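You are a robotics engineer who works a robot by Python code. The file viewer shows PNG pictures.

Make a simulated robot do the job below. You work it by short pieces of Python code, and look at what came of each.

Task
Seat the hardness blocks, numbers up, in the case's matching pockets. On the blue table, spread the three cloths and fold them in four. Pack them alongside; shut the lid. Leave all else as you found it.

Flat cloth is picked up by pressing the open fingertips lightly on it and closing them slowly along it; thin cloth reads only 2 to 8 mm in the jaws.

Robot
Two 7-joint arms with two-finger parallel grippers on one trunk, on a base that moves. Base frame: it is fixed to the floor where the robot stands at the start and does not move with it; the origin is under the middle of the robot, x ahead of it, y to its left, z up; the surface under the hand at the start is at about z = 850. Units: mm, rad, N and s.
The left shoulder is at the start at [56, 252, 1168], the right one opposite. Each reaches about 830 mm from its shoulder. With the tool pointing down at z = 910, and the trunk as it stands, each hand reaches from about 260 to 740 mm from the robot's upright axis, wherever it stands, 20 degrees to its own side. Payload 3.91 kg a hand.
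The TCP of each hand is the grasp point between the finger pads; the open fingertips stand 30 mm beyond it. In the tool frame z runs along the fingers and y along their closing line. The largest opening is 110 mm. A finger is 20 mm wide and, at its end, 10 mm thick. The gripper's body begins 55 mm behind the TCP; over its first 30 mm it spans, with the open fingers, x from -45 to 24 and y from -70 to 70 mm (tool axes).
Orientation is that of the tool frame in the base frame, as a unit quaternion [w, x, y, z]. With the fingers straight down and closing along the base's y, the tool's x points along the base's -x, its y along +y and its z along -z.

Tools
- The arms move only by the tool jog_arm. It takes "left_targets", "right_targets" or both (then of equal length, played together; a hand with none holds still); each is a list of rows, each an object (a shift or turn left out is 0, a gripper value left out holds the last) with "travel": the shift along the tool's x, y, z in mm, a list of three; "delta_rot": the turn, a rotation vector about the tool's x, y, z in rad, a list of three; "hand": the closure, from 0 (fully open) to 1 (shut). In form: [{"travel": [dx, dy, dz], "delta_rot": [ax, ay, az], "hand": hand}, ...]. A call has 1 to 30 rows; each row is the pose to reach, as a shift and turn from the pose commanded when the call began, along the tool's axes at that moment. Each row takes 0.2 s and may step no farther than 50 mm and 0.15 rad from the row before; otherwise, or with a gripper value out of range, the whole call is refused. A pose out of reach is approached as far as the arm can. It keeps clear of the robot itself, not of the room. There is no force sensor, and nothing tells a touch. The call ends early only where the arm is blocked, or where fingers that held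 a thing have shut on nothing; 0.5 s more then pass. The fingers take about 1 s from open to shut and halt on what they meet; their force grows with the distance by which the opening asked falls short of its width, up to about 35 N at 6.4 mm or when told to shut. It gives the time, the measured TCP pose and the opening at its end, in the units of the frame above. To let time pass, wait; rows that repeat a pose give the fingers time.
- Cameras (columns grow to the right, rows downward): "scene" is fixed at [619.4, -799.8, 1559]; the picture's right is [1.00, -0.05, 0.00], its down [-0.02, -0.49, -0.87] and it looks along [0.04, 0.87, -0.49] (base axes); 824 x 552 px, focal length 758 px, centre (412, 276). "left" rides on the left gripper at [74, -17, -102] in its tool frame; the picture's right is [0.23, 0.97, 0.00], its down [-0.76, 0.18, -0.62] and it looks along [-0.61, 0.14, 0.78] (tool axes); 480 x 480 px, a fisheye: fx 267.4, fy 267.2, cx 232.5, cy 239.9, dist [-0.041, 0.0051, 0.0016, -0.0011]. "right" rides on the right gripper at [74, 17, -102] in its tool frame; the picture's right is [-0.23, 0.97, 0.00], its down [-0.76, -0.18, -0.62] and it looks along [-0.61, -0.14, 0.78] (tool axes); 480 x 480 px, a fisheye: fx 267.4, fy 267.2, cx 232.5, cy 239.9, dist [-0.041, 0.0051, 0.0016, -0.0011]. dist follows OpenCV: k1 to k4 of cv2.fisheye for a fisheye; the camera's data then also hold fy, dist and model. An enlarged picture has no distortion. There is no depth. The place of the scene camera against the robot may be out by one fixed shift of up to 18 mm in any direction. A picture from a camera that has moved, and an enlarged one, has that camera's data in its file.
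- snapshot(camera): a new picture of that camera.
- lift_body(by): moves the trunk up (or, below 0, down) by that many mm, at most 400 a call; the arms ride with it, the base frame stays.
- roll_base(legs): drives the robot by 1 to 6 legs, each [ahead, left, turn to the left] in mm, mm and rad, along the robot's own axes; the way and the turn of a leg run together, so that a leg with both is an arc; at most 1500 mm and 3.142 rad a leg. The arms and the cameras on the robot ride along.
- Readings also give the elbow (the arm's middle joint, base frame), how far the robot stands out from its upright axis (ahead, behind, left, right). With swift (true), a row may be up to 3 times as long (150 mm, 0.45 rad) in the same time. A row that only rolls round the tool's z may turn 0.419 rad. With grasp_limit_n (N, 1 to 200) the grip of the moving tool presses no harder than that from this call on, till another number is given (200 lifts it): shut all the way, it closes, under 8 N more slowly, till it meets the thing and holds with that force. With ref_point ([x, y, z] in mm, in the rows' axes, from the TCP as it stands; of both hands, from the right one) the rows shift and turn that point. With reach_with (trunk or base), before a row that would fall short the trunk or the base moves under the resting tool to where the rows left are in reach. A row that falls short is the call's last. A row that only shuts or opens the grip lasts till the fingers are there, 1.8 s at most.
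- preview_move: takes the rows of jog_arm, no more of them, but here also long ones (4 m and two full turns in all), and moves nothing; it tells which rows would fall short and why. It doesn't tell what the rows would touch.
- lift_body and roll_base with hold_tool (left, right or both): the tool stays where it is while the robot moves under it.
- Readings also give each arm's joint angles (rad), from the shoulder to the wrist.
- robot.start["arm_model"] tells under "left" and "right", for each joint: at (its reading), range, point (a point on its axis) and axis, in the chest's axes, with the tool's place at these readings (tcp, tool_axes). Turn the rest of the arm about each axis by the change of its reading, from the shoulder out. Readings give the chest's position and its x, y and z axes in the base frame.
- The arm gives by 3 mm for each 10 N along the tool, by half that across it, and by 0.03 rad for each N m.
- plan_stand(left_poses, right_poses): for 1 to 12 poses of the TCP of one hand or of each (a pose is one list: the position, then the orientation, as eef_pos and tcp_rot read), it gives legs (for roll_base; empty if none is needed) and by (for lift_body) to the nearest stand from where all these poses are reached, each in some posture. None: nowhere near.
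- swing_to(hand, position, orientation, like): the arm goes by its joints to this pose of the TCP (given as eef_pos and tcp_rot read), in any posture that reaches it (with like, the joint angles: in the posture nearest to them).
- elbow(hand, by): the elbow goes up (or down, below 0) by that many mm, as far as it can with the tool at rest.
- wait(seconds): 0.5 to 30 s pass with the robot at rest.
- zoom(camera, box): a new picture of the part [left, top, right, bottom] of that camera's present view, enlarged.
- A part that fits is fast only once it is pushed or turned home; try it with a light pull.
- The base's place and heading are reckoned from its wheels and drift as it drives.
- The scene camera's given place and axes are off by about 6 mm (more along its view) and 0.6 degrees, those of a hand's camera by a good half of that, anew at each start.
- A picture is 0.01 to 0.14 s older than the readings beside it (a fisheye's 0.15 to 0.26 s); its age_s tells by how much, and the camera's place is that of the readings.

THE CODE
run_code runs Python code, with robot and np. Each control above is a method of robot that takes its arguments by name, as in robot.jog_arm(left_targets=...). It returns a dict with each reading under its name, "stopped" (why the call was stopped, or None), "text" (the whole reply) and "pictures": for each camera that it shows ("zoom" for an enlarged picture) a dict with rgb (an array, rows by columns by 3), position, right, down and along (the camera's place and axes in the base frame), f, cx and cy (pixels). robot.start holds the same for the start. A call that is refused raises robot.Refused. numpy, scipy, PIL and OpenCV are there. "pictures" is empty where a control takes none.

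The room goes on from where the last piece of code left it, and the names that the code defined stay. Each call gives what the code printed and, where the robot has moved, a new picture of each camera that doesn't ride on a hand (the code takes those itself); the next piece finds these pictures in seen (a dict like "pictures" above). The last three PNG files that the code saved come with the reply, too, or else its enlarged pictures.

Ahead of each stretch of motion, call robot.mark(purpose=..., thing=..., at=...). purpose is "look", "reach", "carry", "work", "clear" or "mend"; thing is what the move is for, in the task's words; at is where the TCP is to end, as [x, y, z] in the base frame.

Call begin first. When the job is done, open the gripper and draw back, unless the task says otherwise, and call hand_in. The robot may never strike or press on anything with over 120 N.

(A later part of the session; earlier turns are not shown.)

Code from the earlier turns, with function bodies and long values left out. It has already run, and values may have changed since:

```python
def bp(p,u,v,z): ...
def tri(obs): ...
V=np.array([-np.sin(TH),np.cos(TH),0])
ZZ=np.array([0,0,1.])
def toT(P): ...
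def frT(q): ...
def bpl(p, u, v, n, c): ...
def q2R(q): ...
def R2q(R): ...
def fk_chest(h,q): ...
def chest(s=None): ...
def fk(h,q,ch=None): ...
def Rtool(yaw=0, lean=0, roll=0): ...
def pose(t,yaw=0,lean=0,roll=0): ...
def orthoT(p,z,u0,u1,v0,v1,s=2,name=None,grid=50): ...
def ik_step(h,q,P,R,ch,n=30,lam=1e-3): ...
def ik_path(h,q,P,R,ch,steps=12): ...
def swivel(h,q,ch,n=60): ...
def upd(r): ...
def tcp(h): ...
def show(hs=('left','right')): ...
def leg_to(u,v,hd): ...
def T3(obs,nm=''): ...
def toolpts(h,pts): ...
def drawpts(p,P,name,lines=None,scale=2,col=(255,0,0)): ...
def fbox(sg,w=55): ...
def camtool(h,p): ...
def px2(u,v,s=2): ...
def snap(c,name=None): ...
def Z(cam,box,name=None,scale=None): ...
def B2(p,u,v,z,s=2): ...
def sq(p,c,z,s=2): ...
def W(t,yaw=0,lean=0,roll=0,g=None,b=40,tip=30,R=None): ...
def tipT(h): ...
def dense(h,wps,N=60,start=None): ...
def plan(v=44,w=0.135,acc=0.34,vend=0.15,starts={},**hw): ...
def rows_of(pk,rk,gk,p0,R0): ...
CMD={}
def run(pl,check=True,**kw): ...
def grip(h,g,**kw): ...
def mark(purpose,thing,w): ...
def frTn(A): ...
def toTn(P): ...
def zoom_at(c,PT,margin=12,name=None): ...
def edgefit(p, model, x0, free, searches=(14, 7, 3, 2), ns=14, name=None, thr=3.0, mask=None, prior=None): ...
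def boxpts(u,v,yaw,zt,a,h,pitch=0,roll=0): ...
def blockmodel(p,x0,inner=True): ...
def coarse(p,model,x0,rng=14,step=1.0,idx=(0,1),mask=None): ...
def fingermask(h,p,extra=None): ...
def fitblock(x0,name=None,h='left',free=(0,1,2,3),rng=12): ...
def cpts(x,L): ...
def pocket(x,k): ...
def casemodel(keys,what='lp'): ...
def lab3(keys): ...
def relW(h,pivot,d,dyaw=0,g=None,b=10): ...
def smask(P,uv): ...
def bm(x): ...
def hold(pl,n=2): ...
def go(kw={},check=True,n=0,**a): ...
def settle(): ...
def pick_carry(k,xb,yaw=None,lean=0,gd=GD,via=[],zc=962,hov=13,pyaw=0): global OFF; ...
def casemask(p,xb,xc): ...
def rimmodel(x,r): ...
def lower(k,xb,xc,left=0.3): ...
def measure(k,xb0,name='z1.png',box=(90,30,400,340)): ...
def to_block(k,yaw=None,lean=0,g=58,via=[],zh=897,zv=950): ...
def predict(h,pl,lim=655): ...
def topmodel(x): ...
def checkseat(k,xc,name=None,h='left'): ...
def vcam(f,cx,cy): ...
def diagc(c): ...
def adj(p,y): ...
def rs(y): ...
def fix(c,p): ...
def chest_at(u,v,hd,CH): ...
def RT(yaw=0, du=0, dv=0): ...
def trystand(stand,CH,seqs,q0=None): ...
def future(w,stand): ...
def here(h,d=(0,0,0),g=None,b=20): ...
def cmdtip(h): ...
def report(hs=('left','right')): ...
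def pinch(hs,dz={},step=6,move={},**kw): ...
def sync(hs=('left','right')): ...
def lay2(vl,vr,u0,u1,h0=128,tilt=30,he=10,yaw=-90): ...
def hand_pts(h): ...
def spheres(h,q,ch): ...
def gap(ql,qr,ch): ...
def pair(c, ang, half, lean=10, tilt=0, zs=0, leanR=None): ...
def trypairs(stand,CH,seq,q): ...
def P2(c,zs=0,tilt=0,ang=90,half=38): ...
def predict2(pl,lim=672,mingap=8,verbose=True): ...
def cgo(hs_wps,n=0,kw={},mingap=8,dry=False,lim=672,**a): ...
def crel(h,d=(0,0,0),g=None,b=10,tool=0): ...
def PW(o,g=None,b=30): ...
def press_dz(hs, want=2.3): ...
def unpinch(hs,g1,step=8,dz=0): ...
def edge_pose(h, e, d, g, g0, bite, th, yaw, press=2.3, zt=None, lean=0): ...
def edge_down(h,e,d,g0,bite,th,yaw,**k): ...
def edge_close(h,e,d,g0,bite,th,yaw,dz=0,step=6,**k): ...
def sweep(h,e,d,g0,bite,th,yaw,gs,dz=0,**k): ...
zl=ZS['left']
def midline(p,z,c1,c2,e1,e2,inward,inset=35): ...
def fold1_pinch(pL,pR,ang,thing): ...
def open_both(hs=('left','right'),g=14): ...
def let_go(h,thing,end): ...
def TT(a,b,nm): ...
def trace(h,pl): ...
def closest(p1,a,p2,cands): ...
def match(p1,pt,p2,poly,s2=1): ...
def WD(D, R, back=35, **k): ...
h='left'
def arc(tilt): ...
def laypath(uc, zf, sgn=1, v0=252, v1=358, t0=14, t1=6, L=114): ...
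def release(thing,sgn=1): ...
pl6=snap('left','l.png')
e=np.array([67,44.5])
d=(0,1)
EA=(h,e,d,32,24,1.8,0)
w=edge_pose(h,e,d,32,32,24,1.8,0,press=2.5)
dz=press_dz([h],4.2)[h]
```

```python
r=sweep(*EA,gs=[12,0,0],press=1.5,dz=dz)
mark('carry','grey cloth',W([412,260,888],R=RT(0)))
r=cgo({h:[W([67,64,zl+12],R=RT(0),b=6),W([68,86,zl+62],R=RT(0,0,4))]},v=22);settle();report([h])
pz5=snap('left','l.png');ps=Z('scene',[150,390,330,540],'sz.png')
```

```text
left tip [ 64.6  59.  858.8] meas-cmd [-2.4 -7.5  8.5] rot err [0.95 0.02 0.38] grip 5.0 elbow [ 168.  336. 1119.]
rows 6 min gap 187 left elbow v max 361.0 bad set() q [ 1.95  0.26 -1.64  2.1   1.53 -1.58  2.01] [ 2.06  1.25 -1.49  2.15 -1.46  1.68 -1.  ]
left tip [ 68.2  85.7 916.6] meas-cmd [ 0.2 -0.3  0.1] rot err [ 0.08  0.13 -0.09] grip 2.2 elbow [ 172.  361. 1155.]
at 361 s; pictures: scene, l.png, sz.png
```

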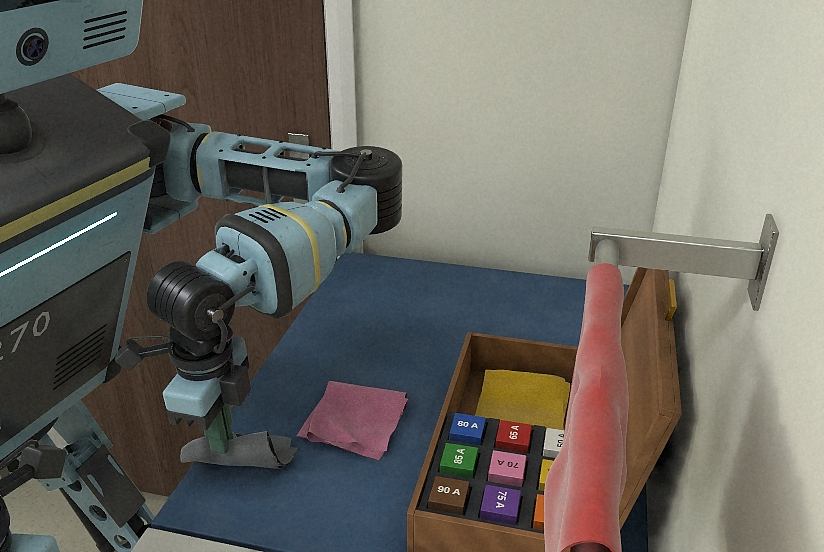

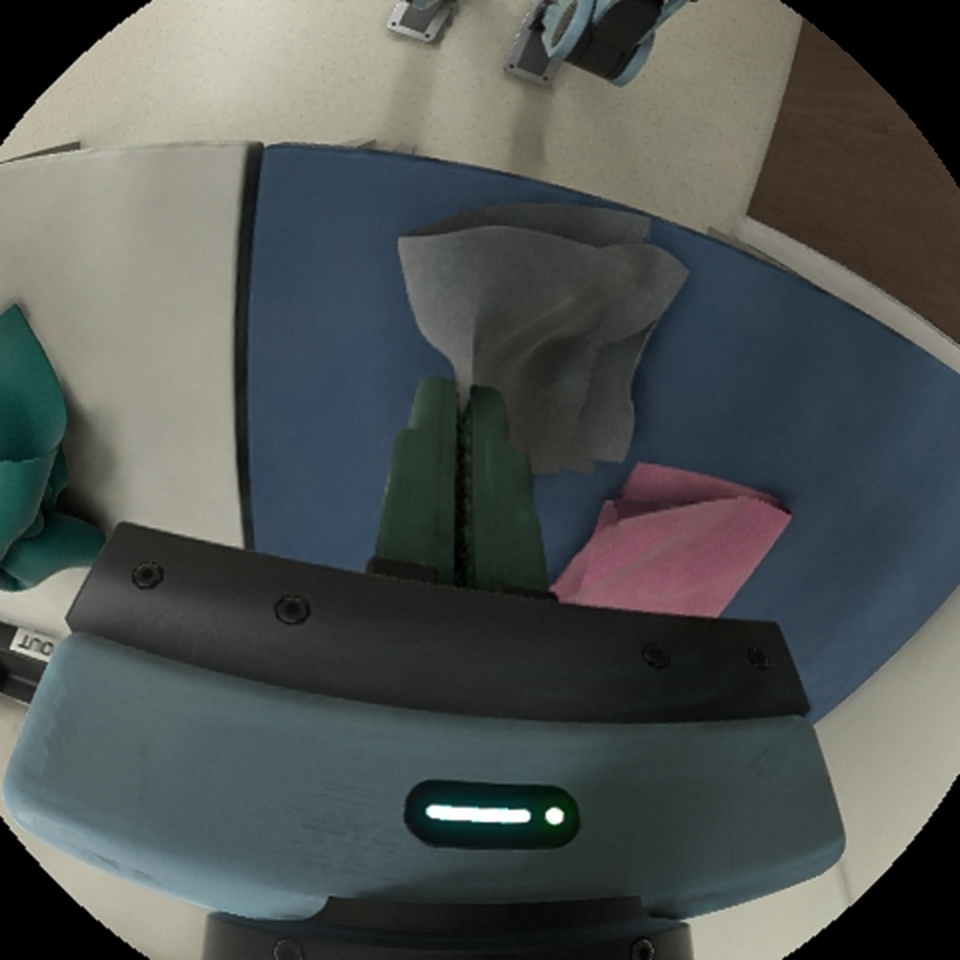

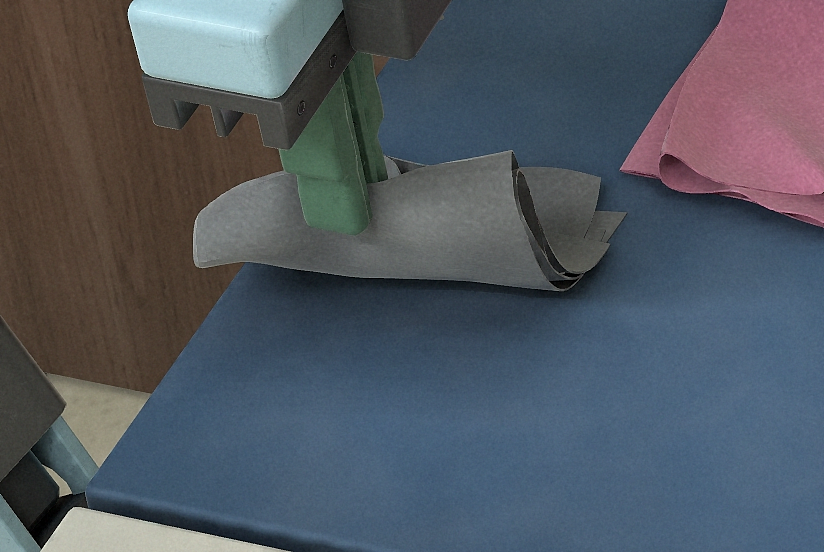

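```python
ps0=Z('scene',[245,420,305,470],'sz0.png')
r=cgo({h:[W([70,104,960],R=RT(0,0,4),b=20),W([85,112,1000],R=RT(0,0,4))]},v=24);settle();report([h])
pz5=snap('left','l.png');ps=Z('scene',[160,340,340,490],'sz.png')
```

```text
rows 7 min gap 196 left elbow v max 393.0 bad set() q [ 2.09  0.36 -1.5   2.12  1.73 -1.68  1.95] [ 2.06  1.25 -1.49  2.15 -1.47  1.68 -1.  ]
left tip [ 84.9 111.3 999.9] meas-cmd [-0.1 -0.7 -0.1] rot err [-0.13  0.27  0.05] grip 2.2 elbow [ 170.  393. 1200.]
at 364 s; pictures: scene, sz0.png, l.png, sz.png
```

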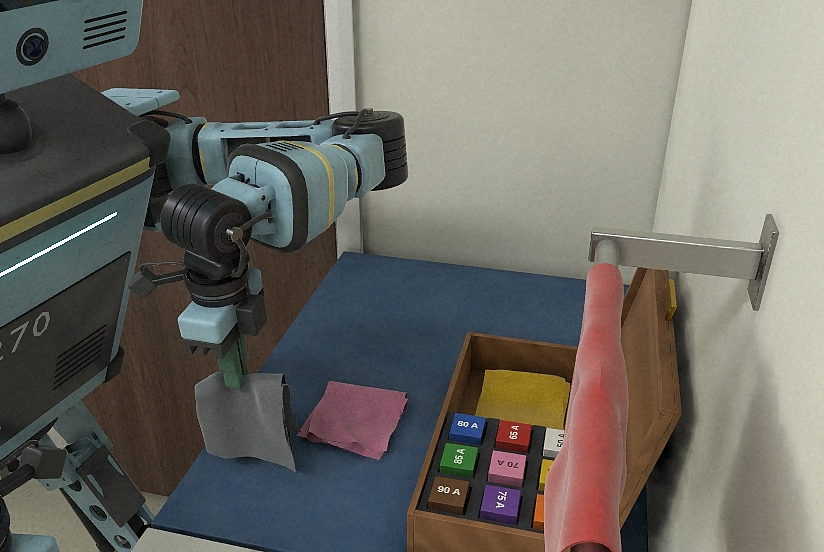

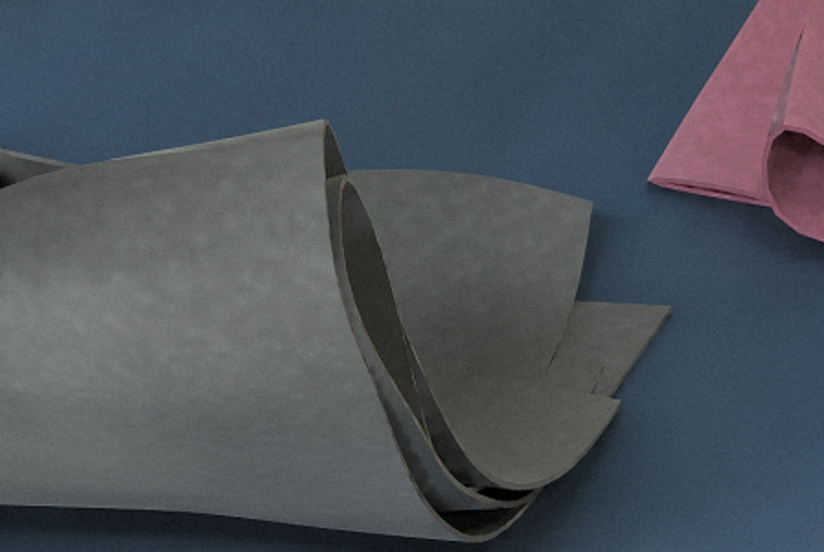

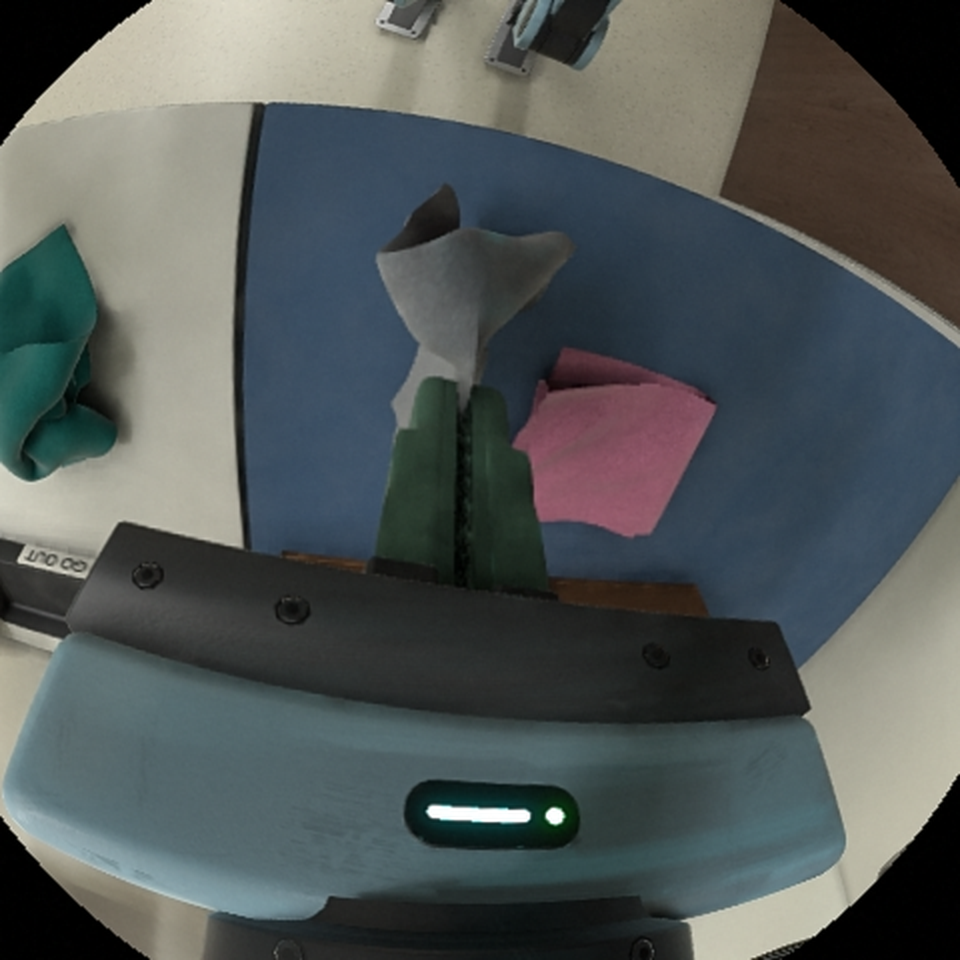

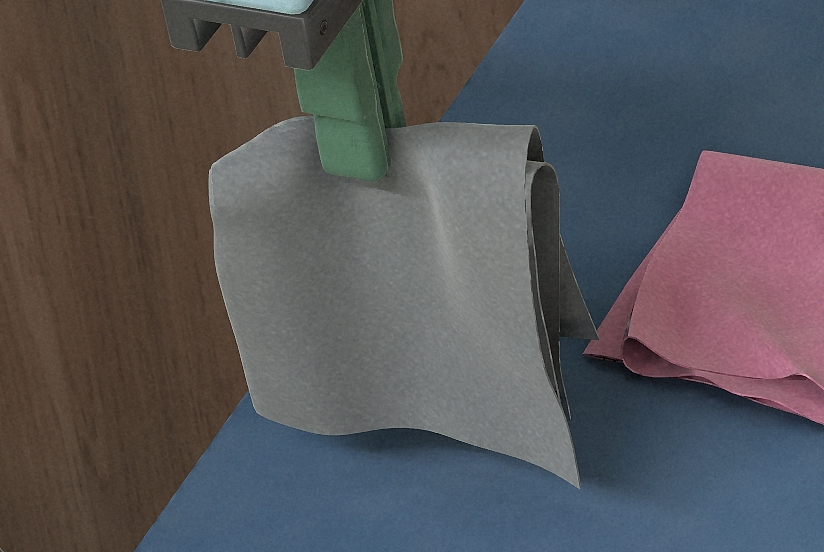

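```python
pz6=Z('left',[160,70,320,230],'lz.png')
for nm,a,b in [('near bottom',(447,185),(257,412)),('far bottom',(392,405),(579,487)),('pivot',(377,256),(209,172))]:
    T3([(pz5,*px2(*a,2)),(ps,*b)],nm)
for z in (880,895,910): print(z,'top near',B2(pz5,573,243,z).round(),'top far',toT(bp(ps,598,339,z)).round(),'2nd far',toT(bp(ps,570,420,z)).round(), 'hem mid',toT(bp(ps,410,429,z)).round())
```

```text
near bottom [ 36.4 102.3 882.7] [0. 0.]
far bottom [157.4  98.4 881.7] [0.2 0.2]
pivot [  44.3   82.9 1002.1] [1.4 1.4]
880 top near [ 50. 168. 880.] top far [135. 171. 880.] 2nd far [141. 129. 880.] hem mid [ 90. 111. 880.]
895 top near [ 48. 163. 895.] top far [142. 155. 895.] 2nd far [148. 114. 895.] hem mid [ 98.  96. 895.]
910 top near [ 45. 158. 910.] top far [150. 139. 910.] 2nd far [156.  99. 910.] hem mid [106.  82. 910.]
at 364 s; pictures: lz.png
```

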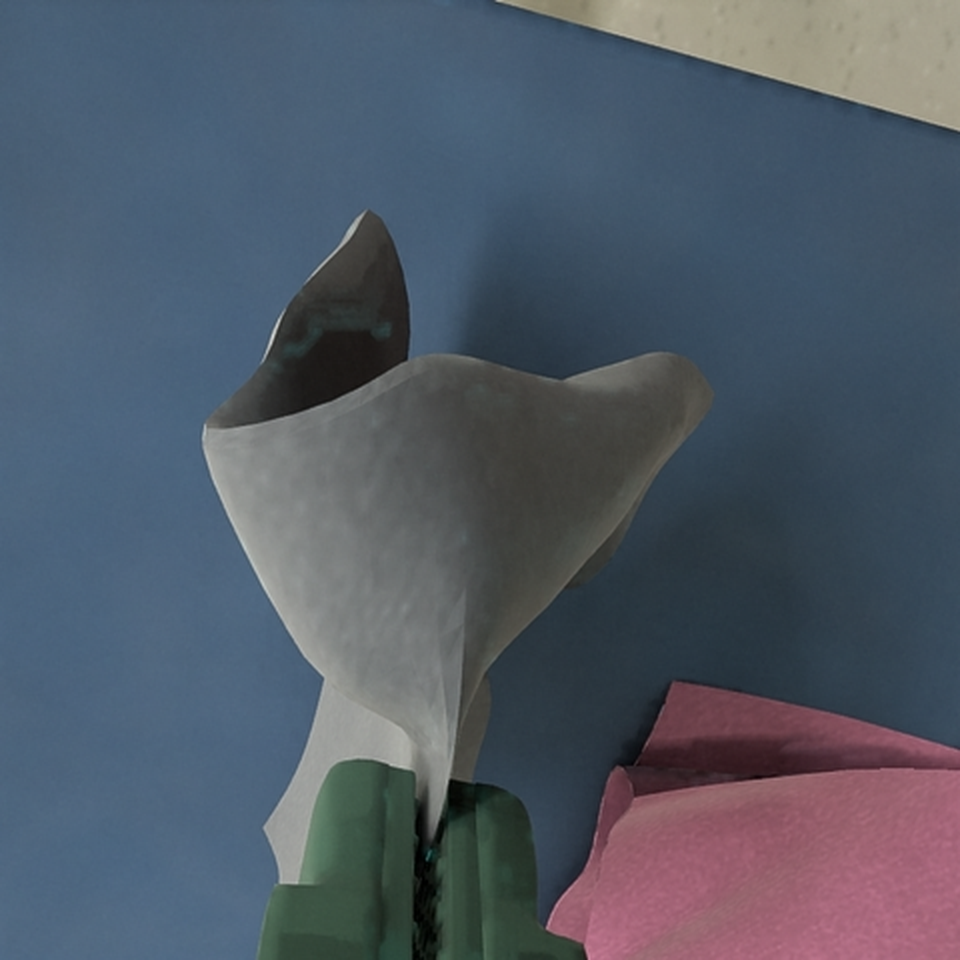

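```python
P=[([112,140,1066],0,5,35),([402,362,1068],4,9,25),([402,373,1025],4,13,10),([402,373,1000],3,14,12),([402,333,985],3,14,22),([402,289,946],2,12,22),([402,263,908],2,8,12),([402,256,888],2,5,5)]
wps=[W(t,R=RT(0,du,dv),b=b) for t,du,dv,b in P]
mark('carry','grey cloth',wps[-1])
r=cgo({h:wps[:2]},v=32,vend=0.3);
ps0=Z('scene',[420,220,640,440],'sz0.png')
r=cgo({h:wps[2:]},v=20);settle();report([h])
pl6=snap('left','l.png');ps=Z('scene',[440,300,600,440],'sz.png')
```

```text
rows 16 min gap 217 left elbow v max 513.0 bad set() q [ 2.16  0.68 -1.51  1.2   1.47 -1.83  0.66] [ 2.06  1.25 -1.49  2.15 -1.47  1.68 -1.  ]
rows 14 min gap 394 left elbow v max 503.0 bad set() q [ 1.92  0.49 -1.67  1.13  1.49 -1.48  0.82] [ 2.05  1.25 -1.49  2.15 -1.47  1.68 -1.  ]
left tip [402.2 256.4 887.9] meas-cmd [ 0.2  0.4 -0.1] rot err [-0.08 -0.13 -0.19] grip 2.2 elbow [ 164.  437. 1148.]
at 373 s; pictures: scene, sz0.png, l.png, sz.png
```

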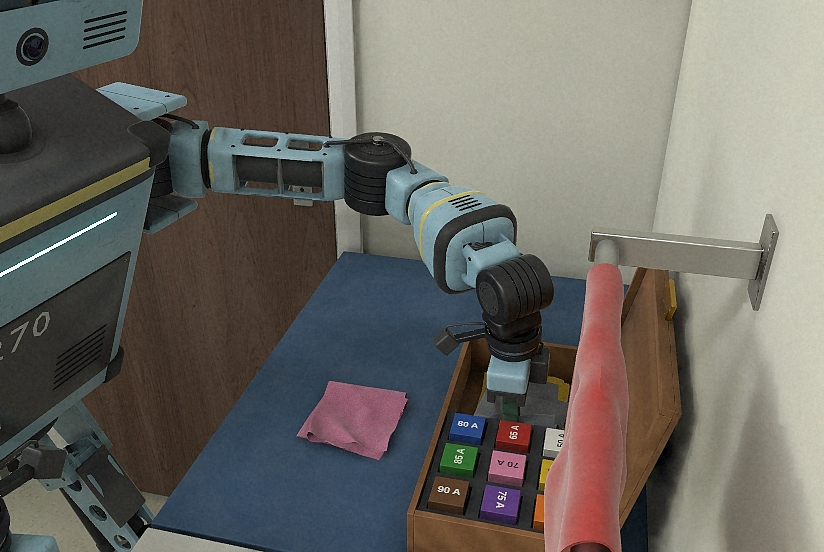

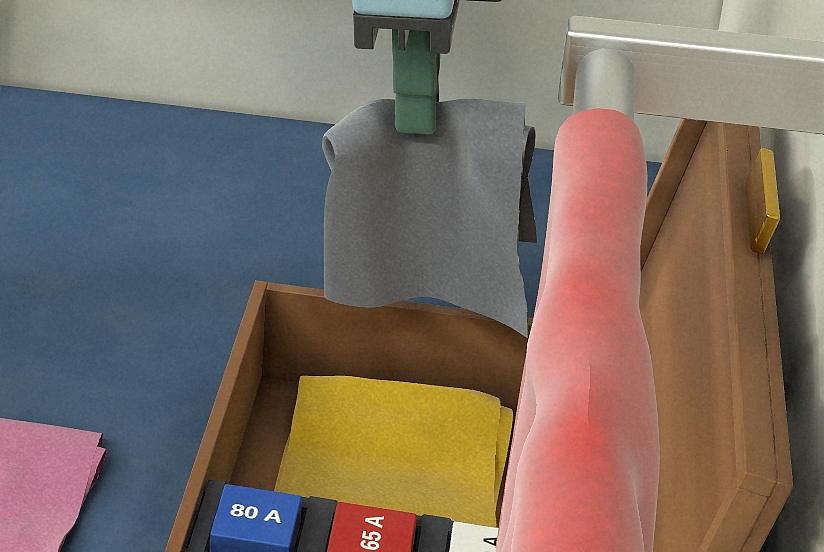

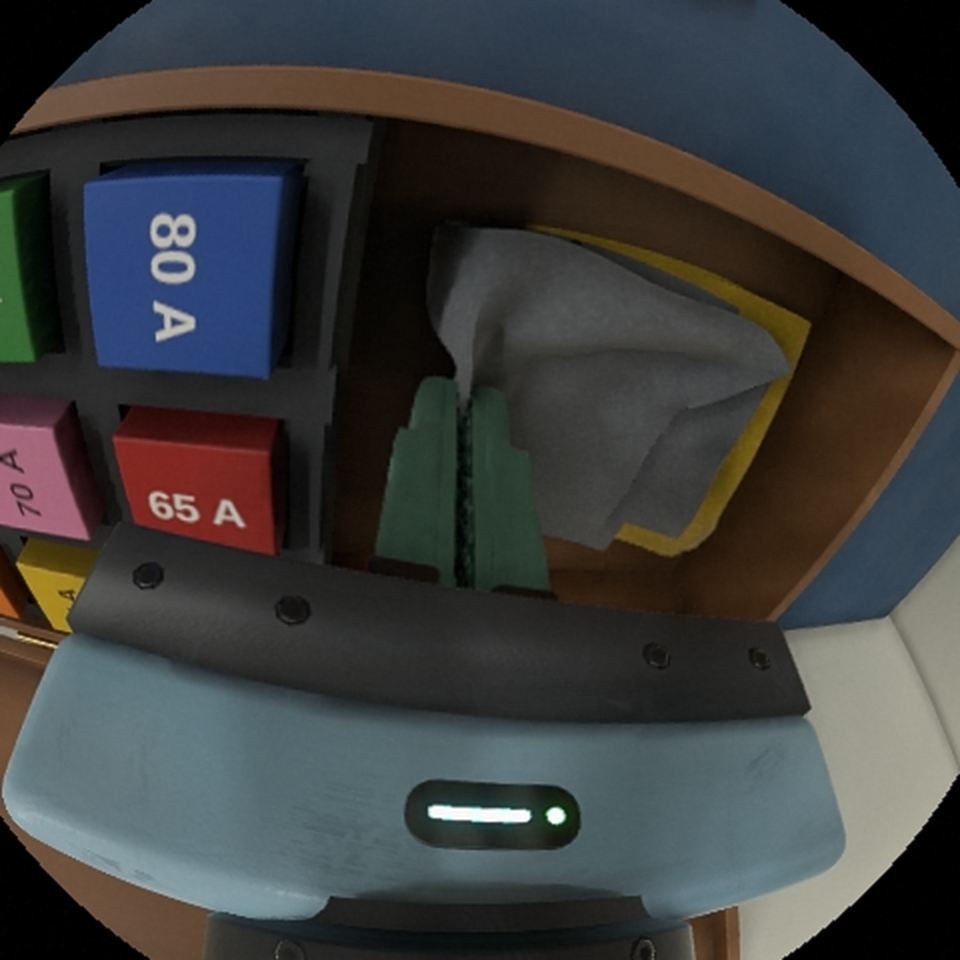

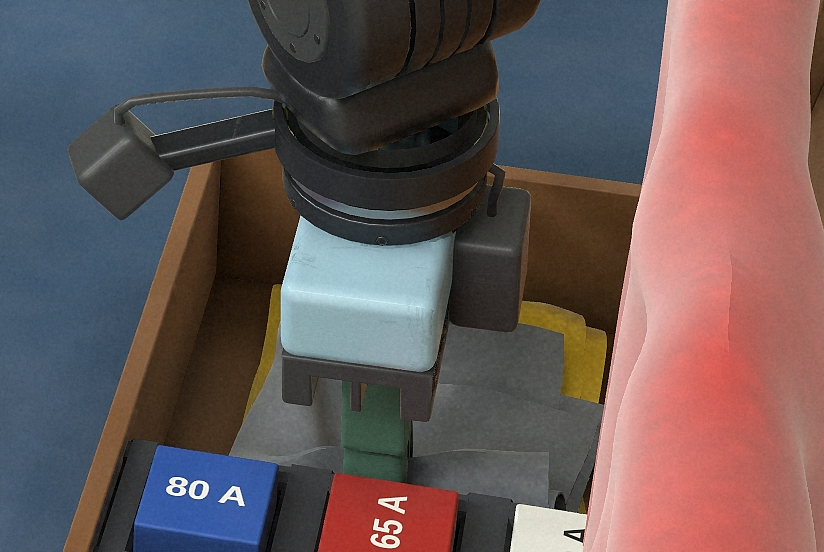

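```python
pz6=Z('left',[200,90,420,310],'lz.png')
b=orthoT(pl6,874,320,510,215,400,5,'o2.png',grid=10)
ps=Z('scene',[525,365,580,425],'sz.png')
```

```text
at 373 s; pictures: lz.png, o2.png, sz.png
```

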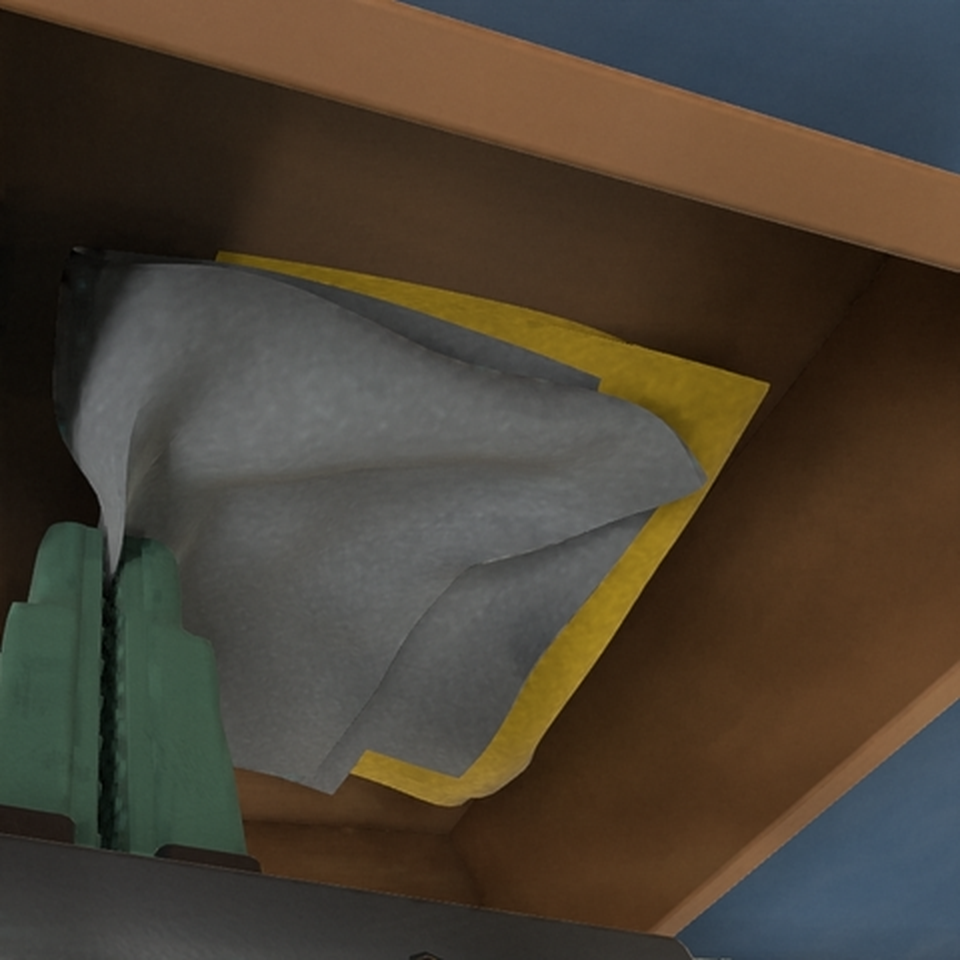

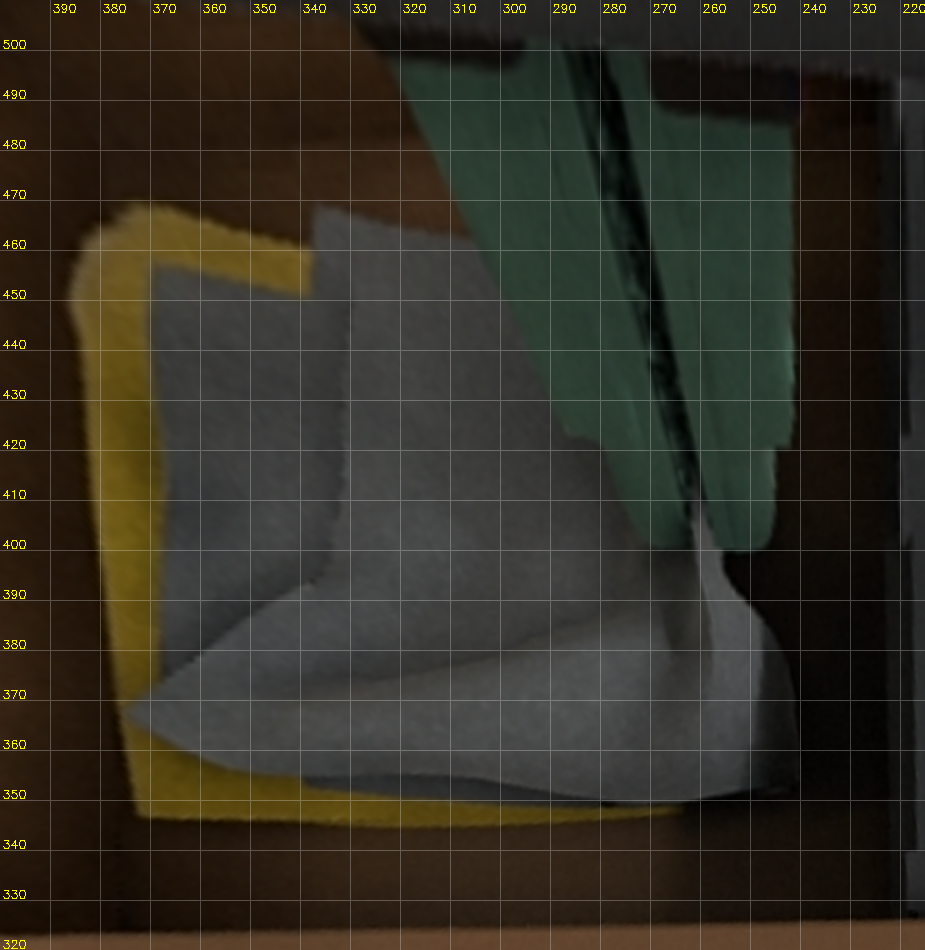

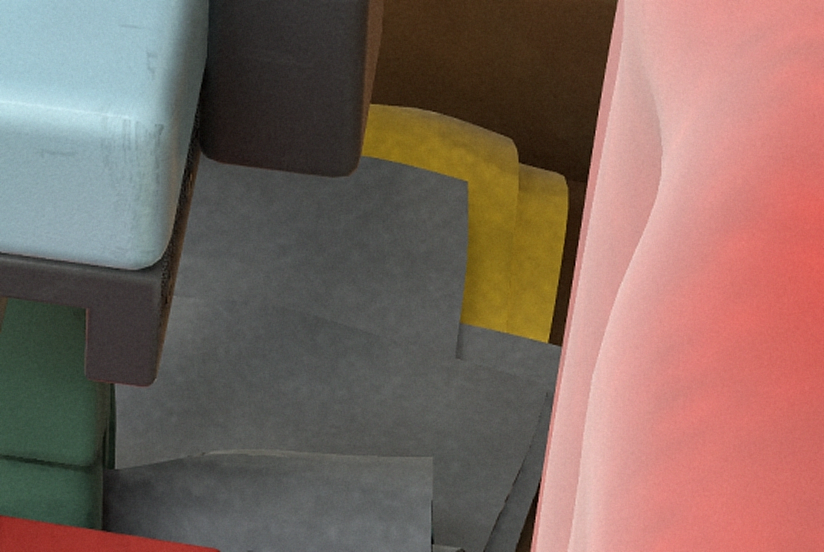

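```python
release('grey cloth',sgn=-1)
w=W([452,305,935],R=RT(0,12,0),g=13)
mark('mend','grey cloth',W([466,305,868],R=RT(0,12,0)))
r=cgo({h:[W([402,259,925],R=RT(0,3,4),g=17,b=14),w]},v=26,acc=0.28);settle();report([h])
pl7=snap('left');pz7=Z('left',[120,40,340,260],'lz.png')
b=orthoT(pl7,872,320,510,215,400,5,'o2.png',grid=10)
ps=Z('scene',[460,350,590,440],'sz.png')
```

```text
rows 7 min gap 394 left elbow v max 479.0 bad set() q [ 1.98  0.62 -1.63  1.15  1.46 -1.36  0.71] [ 2.06  1.25 -1.49  2.15 -1.47  1.68 -1.  ]
left tip [452.  304.7 935. ] meas-cmd [-0.  -0.3 -0. ] rot err [ 0.04  0.03 -0.24] grip 14.2 elbow [ 152.  478. 1166.]
at 381 s; pictures: scene, lz.png, o2.png, sz.png
```

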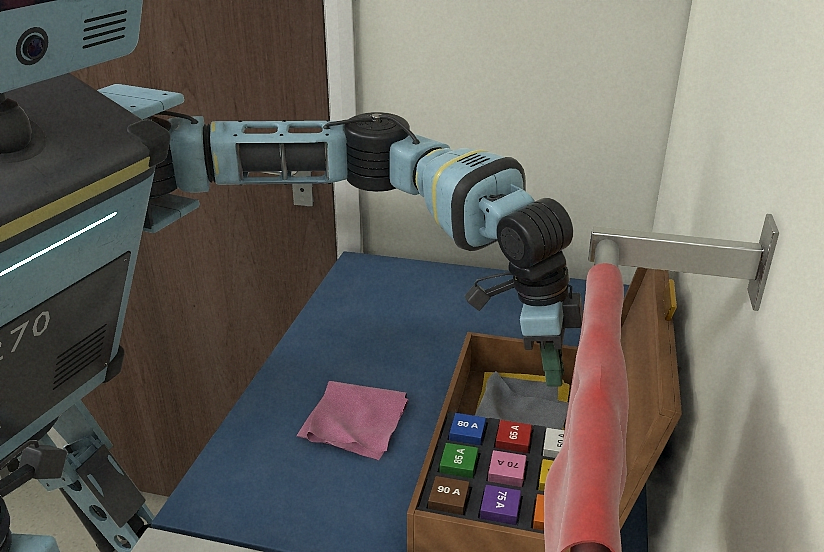

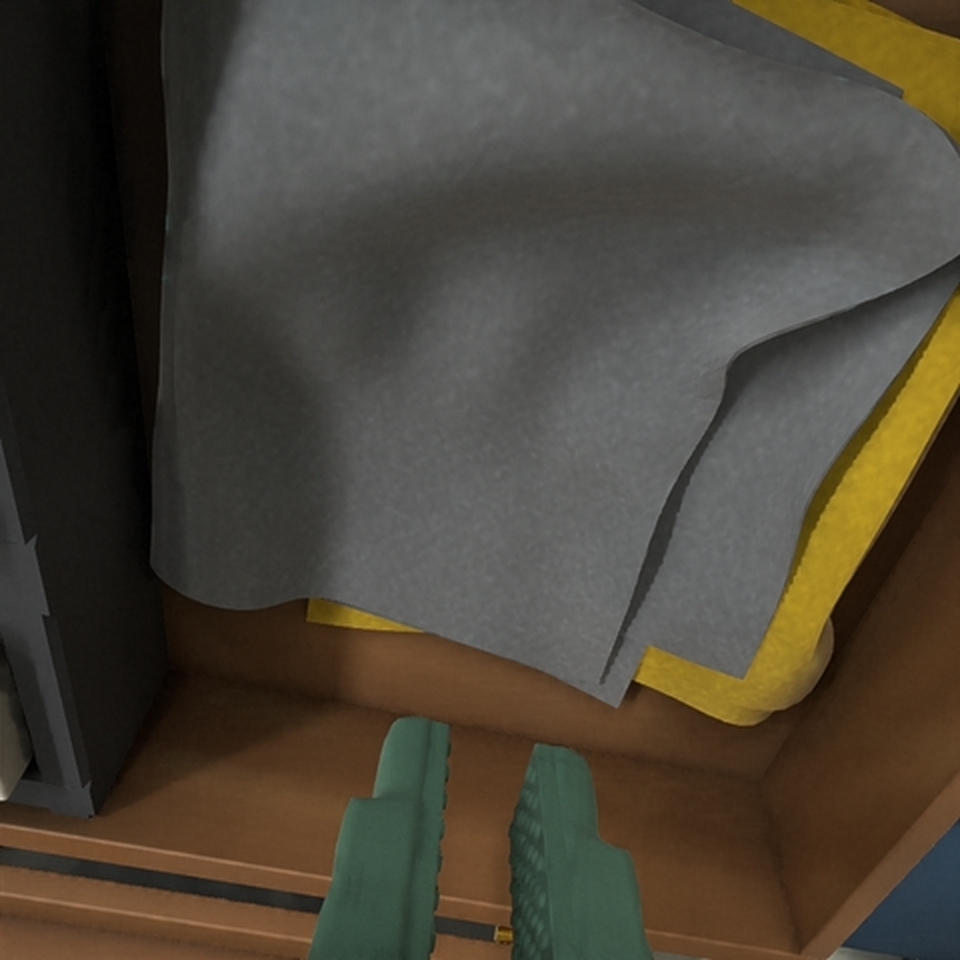

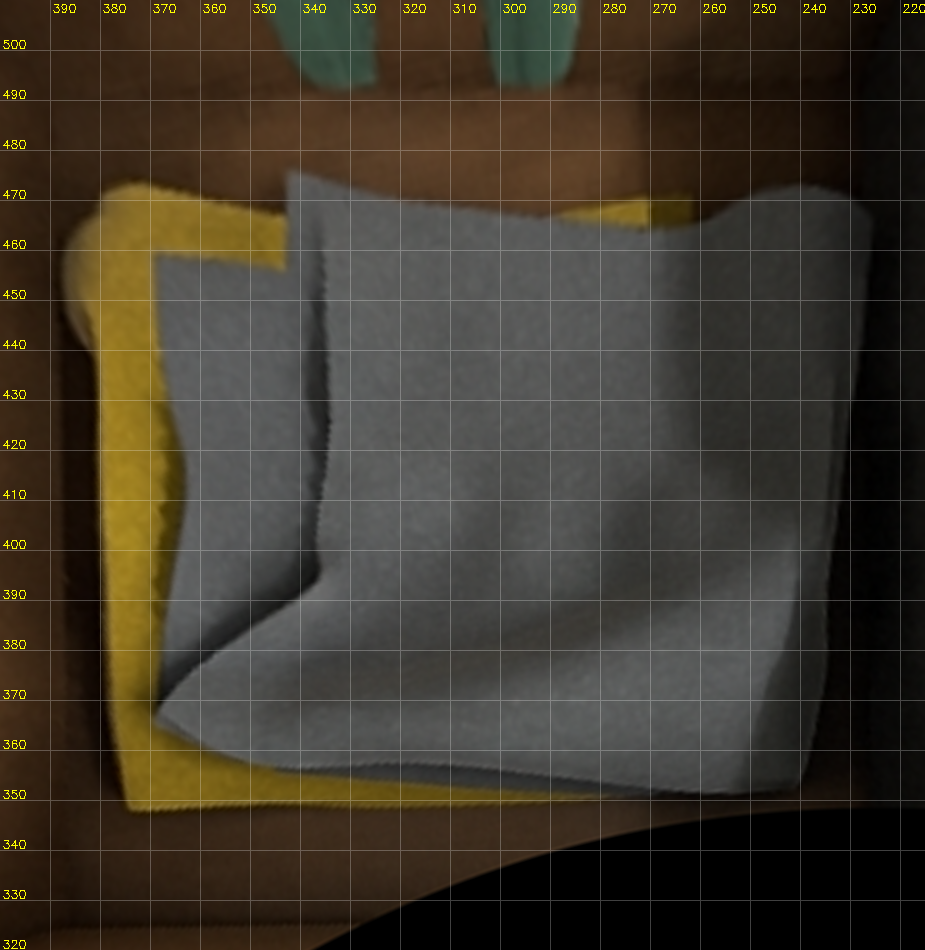

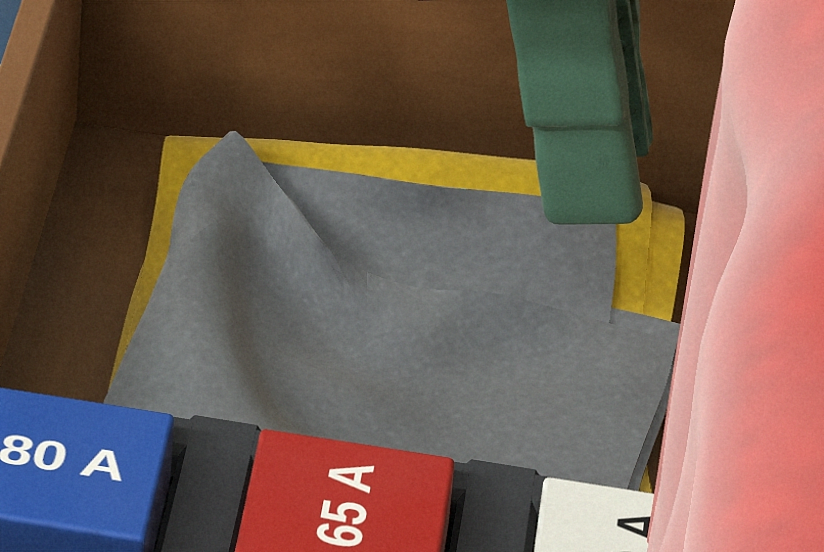

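```python
Rq=RT(0,6,0)
w=W([471,311,864],R=Rq,g=13)
mark('mend','grey cloth',W([468,333,864],R=Rq))
r=cgo({h:[W([470,311,890],R=Rq,g=13,b=10),w]},v=18,vend=0.08,acc=0.25,n=1);report([h])
pz8=Z('left',[130,80,330,280],'lz.png')
```

```text
rows 8 min gap 394 left elbow v max 474.0 bad set() q [ 1.86  0.45 -1.63  0.75  1.53 -1.33  0.49] [ 2.06  1.25 -1.49  2.15 -1.47  1.68 -1.  ]
left tip [471.6 310.5 865.9] meas-cmd [ 0.6 -0.5  1.9] rot err [ 0.24 -0.18  0.16] grip 11.5 elbow [ 164.  424. 1128.]
at 383 s; pictures: scene, lz.png
```

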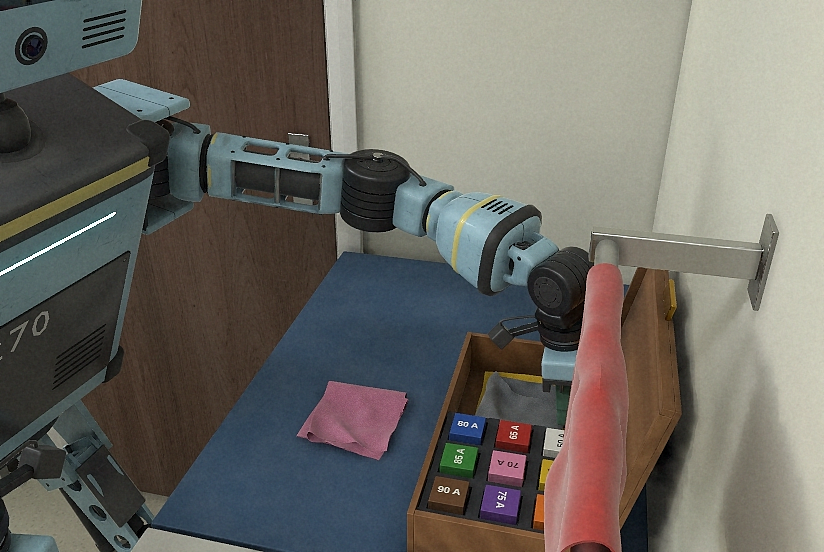

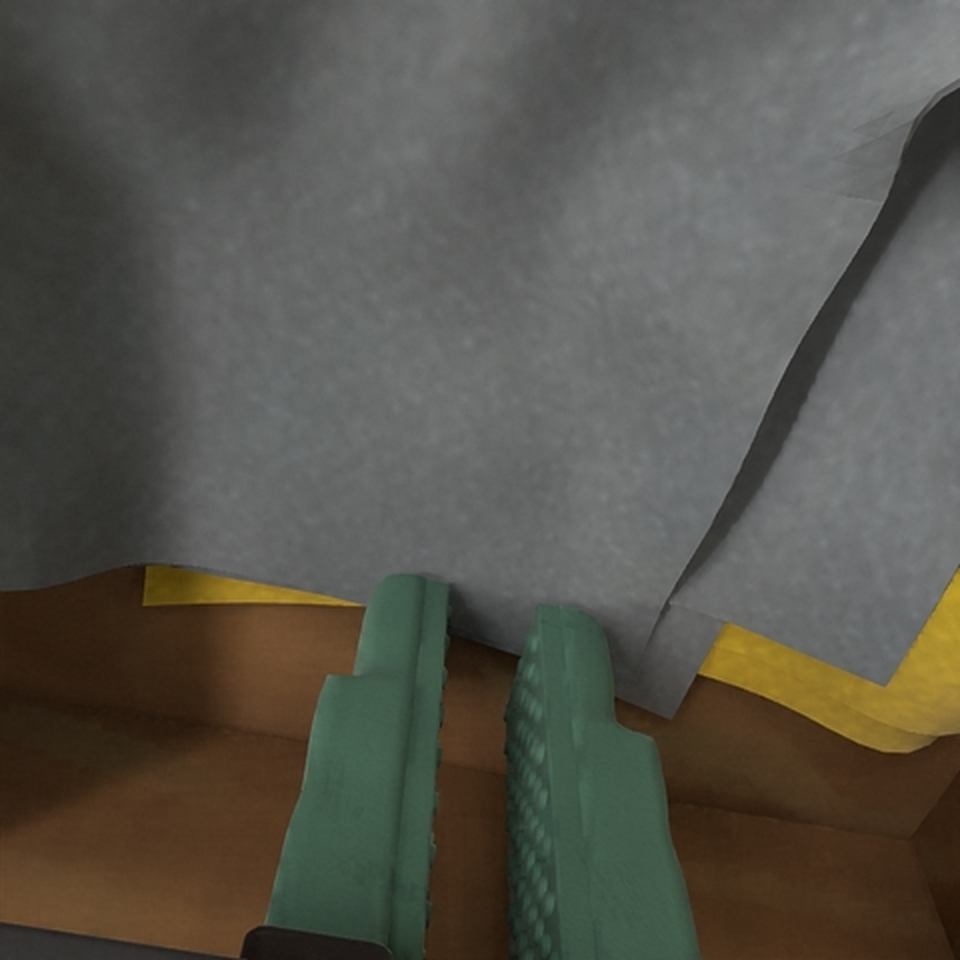

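```python
r=cgo({h:[W([469.5,336,864],R=Rq,g=13)]},v=6,acc=0.4,vend=0.3,n=1);report([h])
mark('clear','grey cloth',W([420,310,965],R=RT(0)))
r=cgo({h:[W([467,336,895],R=Rq,g=13,b=12),W([430,312,965],R=RT(0,3,0),g=25)]},v=30,acc=0.28);settle();report([h])
pl7=snap('left');pz7=Z('left',[130,70,330,270],'lz.png')
b=orthoT(pl7,872,320,510,215,400,5,'o2.png',grid=10)
ps=Z('scene',[460,350,590,440],'sz.png')
```

```text
rows 6 min gap 394 left elbow v max 441.0 bad set() q [ 1.85  0.5  -1.6   0.78  1.51 -1.33  0.46] [ 2.06  1.25 -1.49  2.15 -1.47  1.68 -1.  ]
left tip [469.9 336.7 866.1] meas-cmd [0.4 0.7 2.1] rot err [ 0.1  -0.27 -0.08] grip 13.0 elbow [ 160.  443. 1131.]
rows 7 min gap 394 left elbow v max 471.0 bad set() q [ 2.03  0.6  -1.61  1.06  1.58 -1.54  0.64] [ 2.06  1.25 -1.49  2.15 -1.47  1.68 -1.  ]
left tip [430.  311.5 964.9] meas-cmd [ 0.  -0.5 -0.1] rot err [ 0.13 -0.03  0.13] grip 24.2 elbow [ 154.  471. 1180.]
at 387 s; pictures: scene, lz.png, o2.png, sz.png
```

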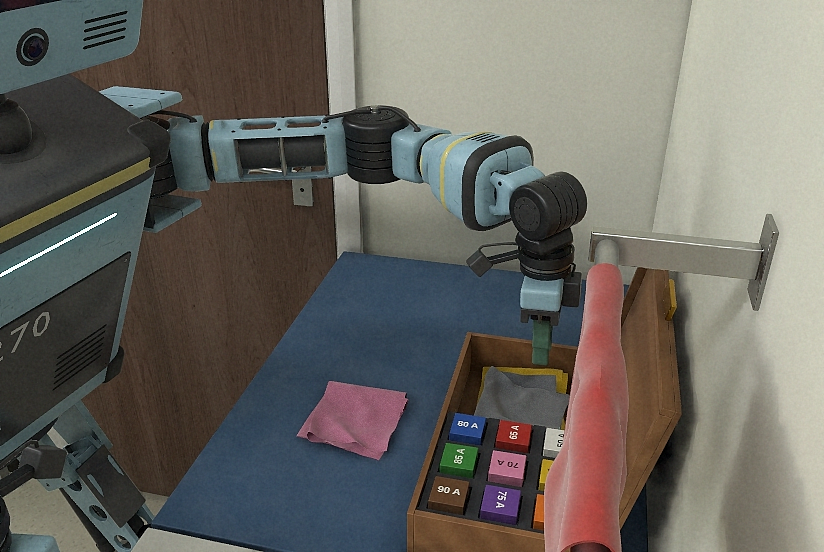

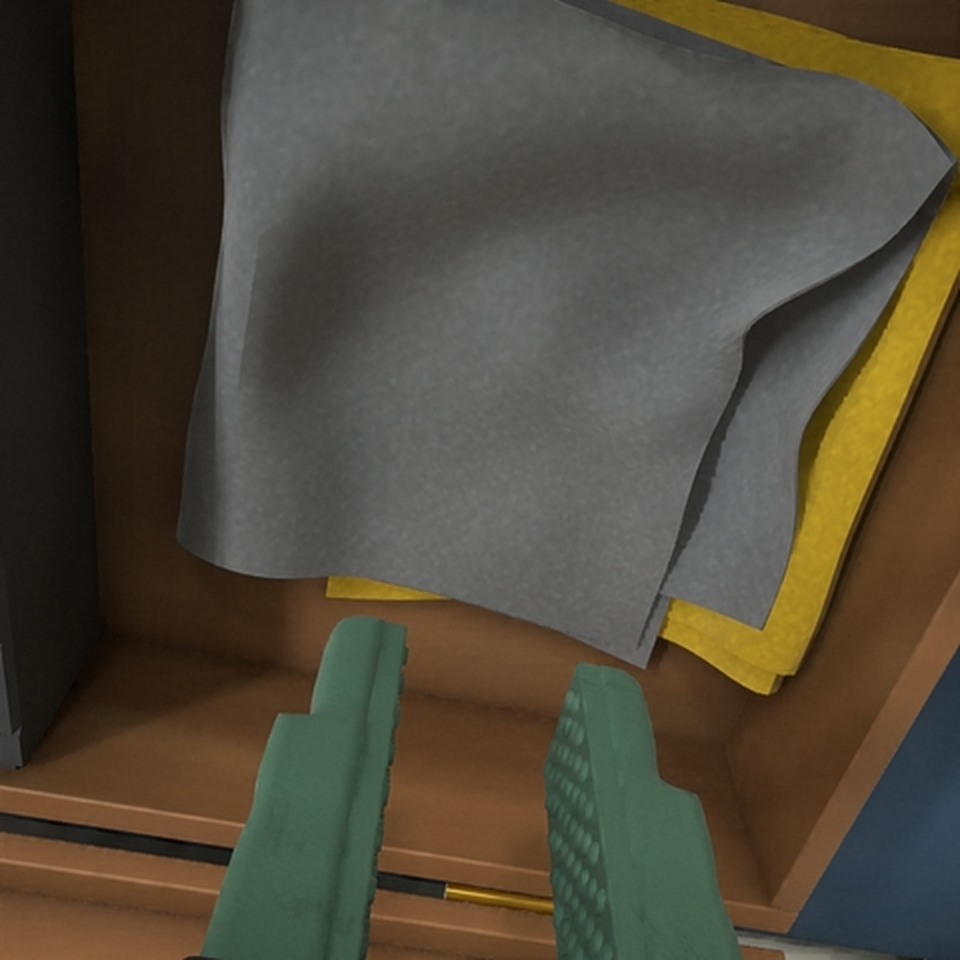

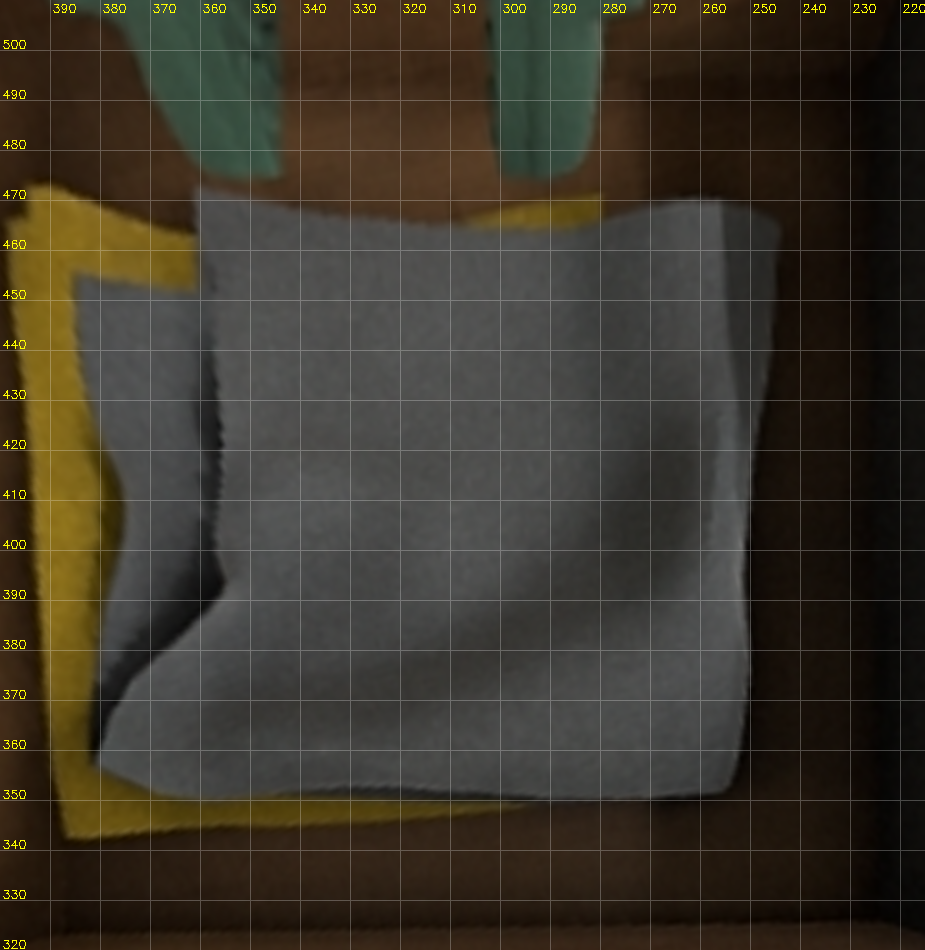

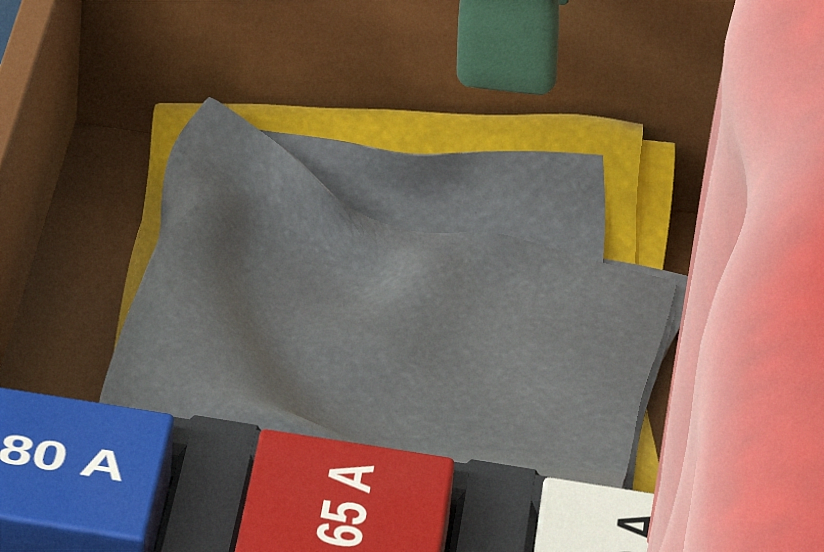

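```python
w=W([177,292,zl+50],R=RT(0),g=38)
mark('reach','pink cloth',w)
r=cgo({h:[W([290,300,968],R=RT(0),g=36,b=50),w]},acc=0.3);settle();report([h])
pl6=snap('left','l.png');ps=Z('scene',[290,360,430,470],'sz.png')
b=orthoT(pl6,858,100,270,160,330,5,'o2.png',grid=10)
```

```text
rows 9 min gap 394 left elbow v max 585.0 bad set() q [ 1.95  1.   -1.67  2.19  1.48 -1.47  1.37] [ 2.06  1.25 -1.49  2.15 -1.47  1.68 -1.  ]
left tip [176.9 291.7 904.4] meas-cmd [-0.1 -0.3 -0.1] rot err [ 0.1  -0.13  0.02] grip 38.2 elbow [  85.  586. 1155.]
at 390 s; pictures: scene, l.png, sz.png, o2.png
```

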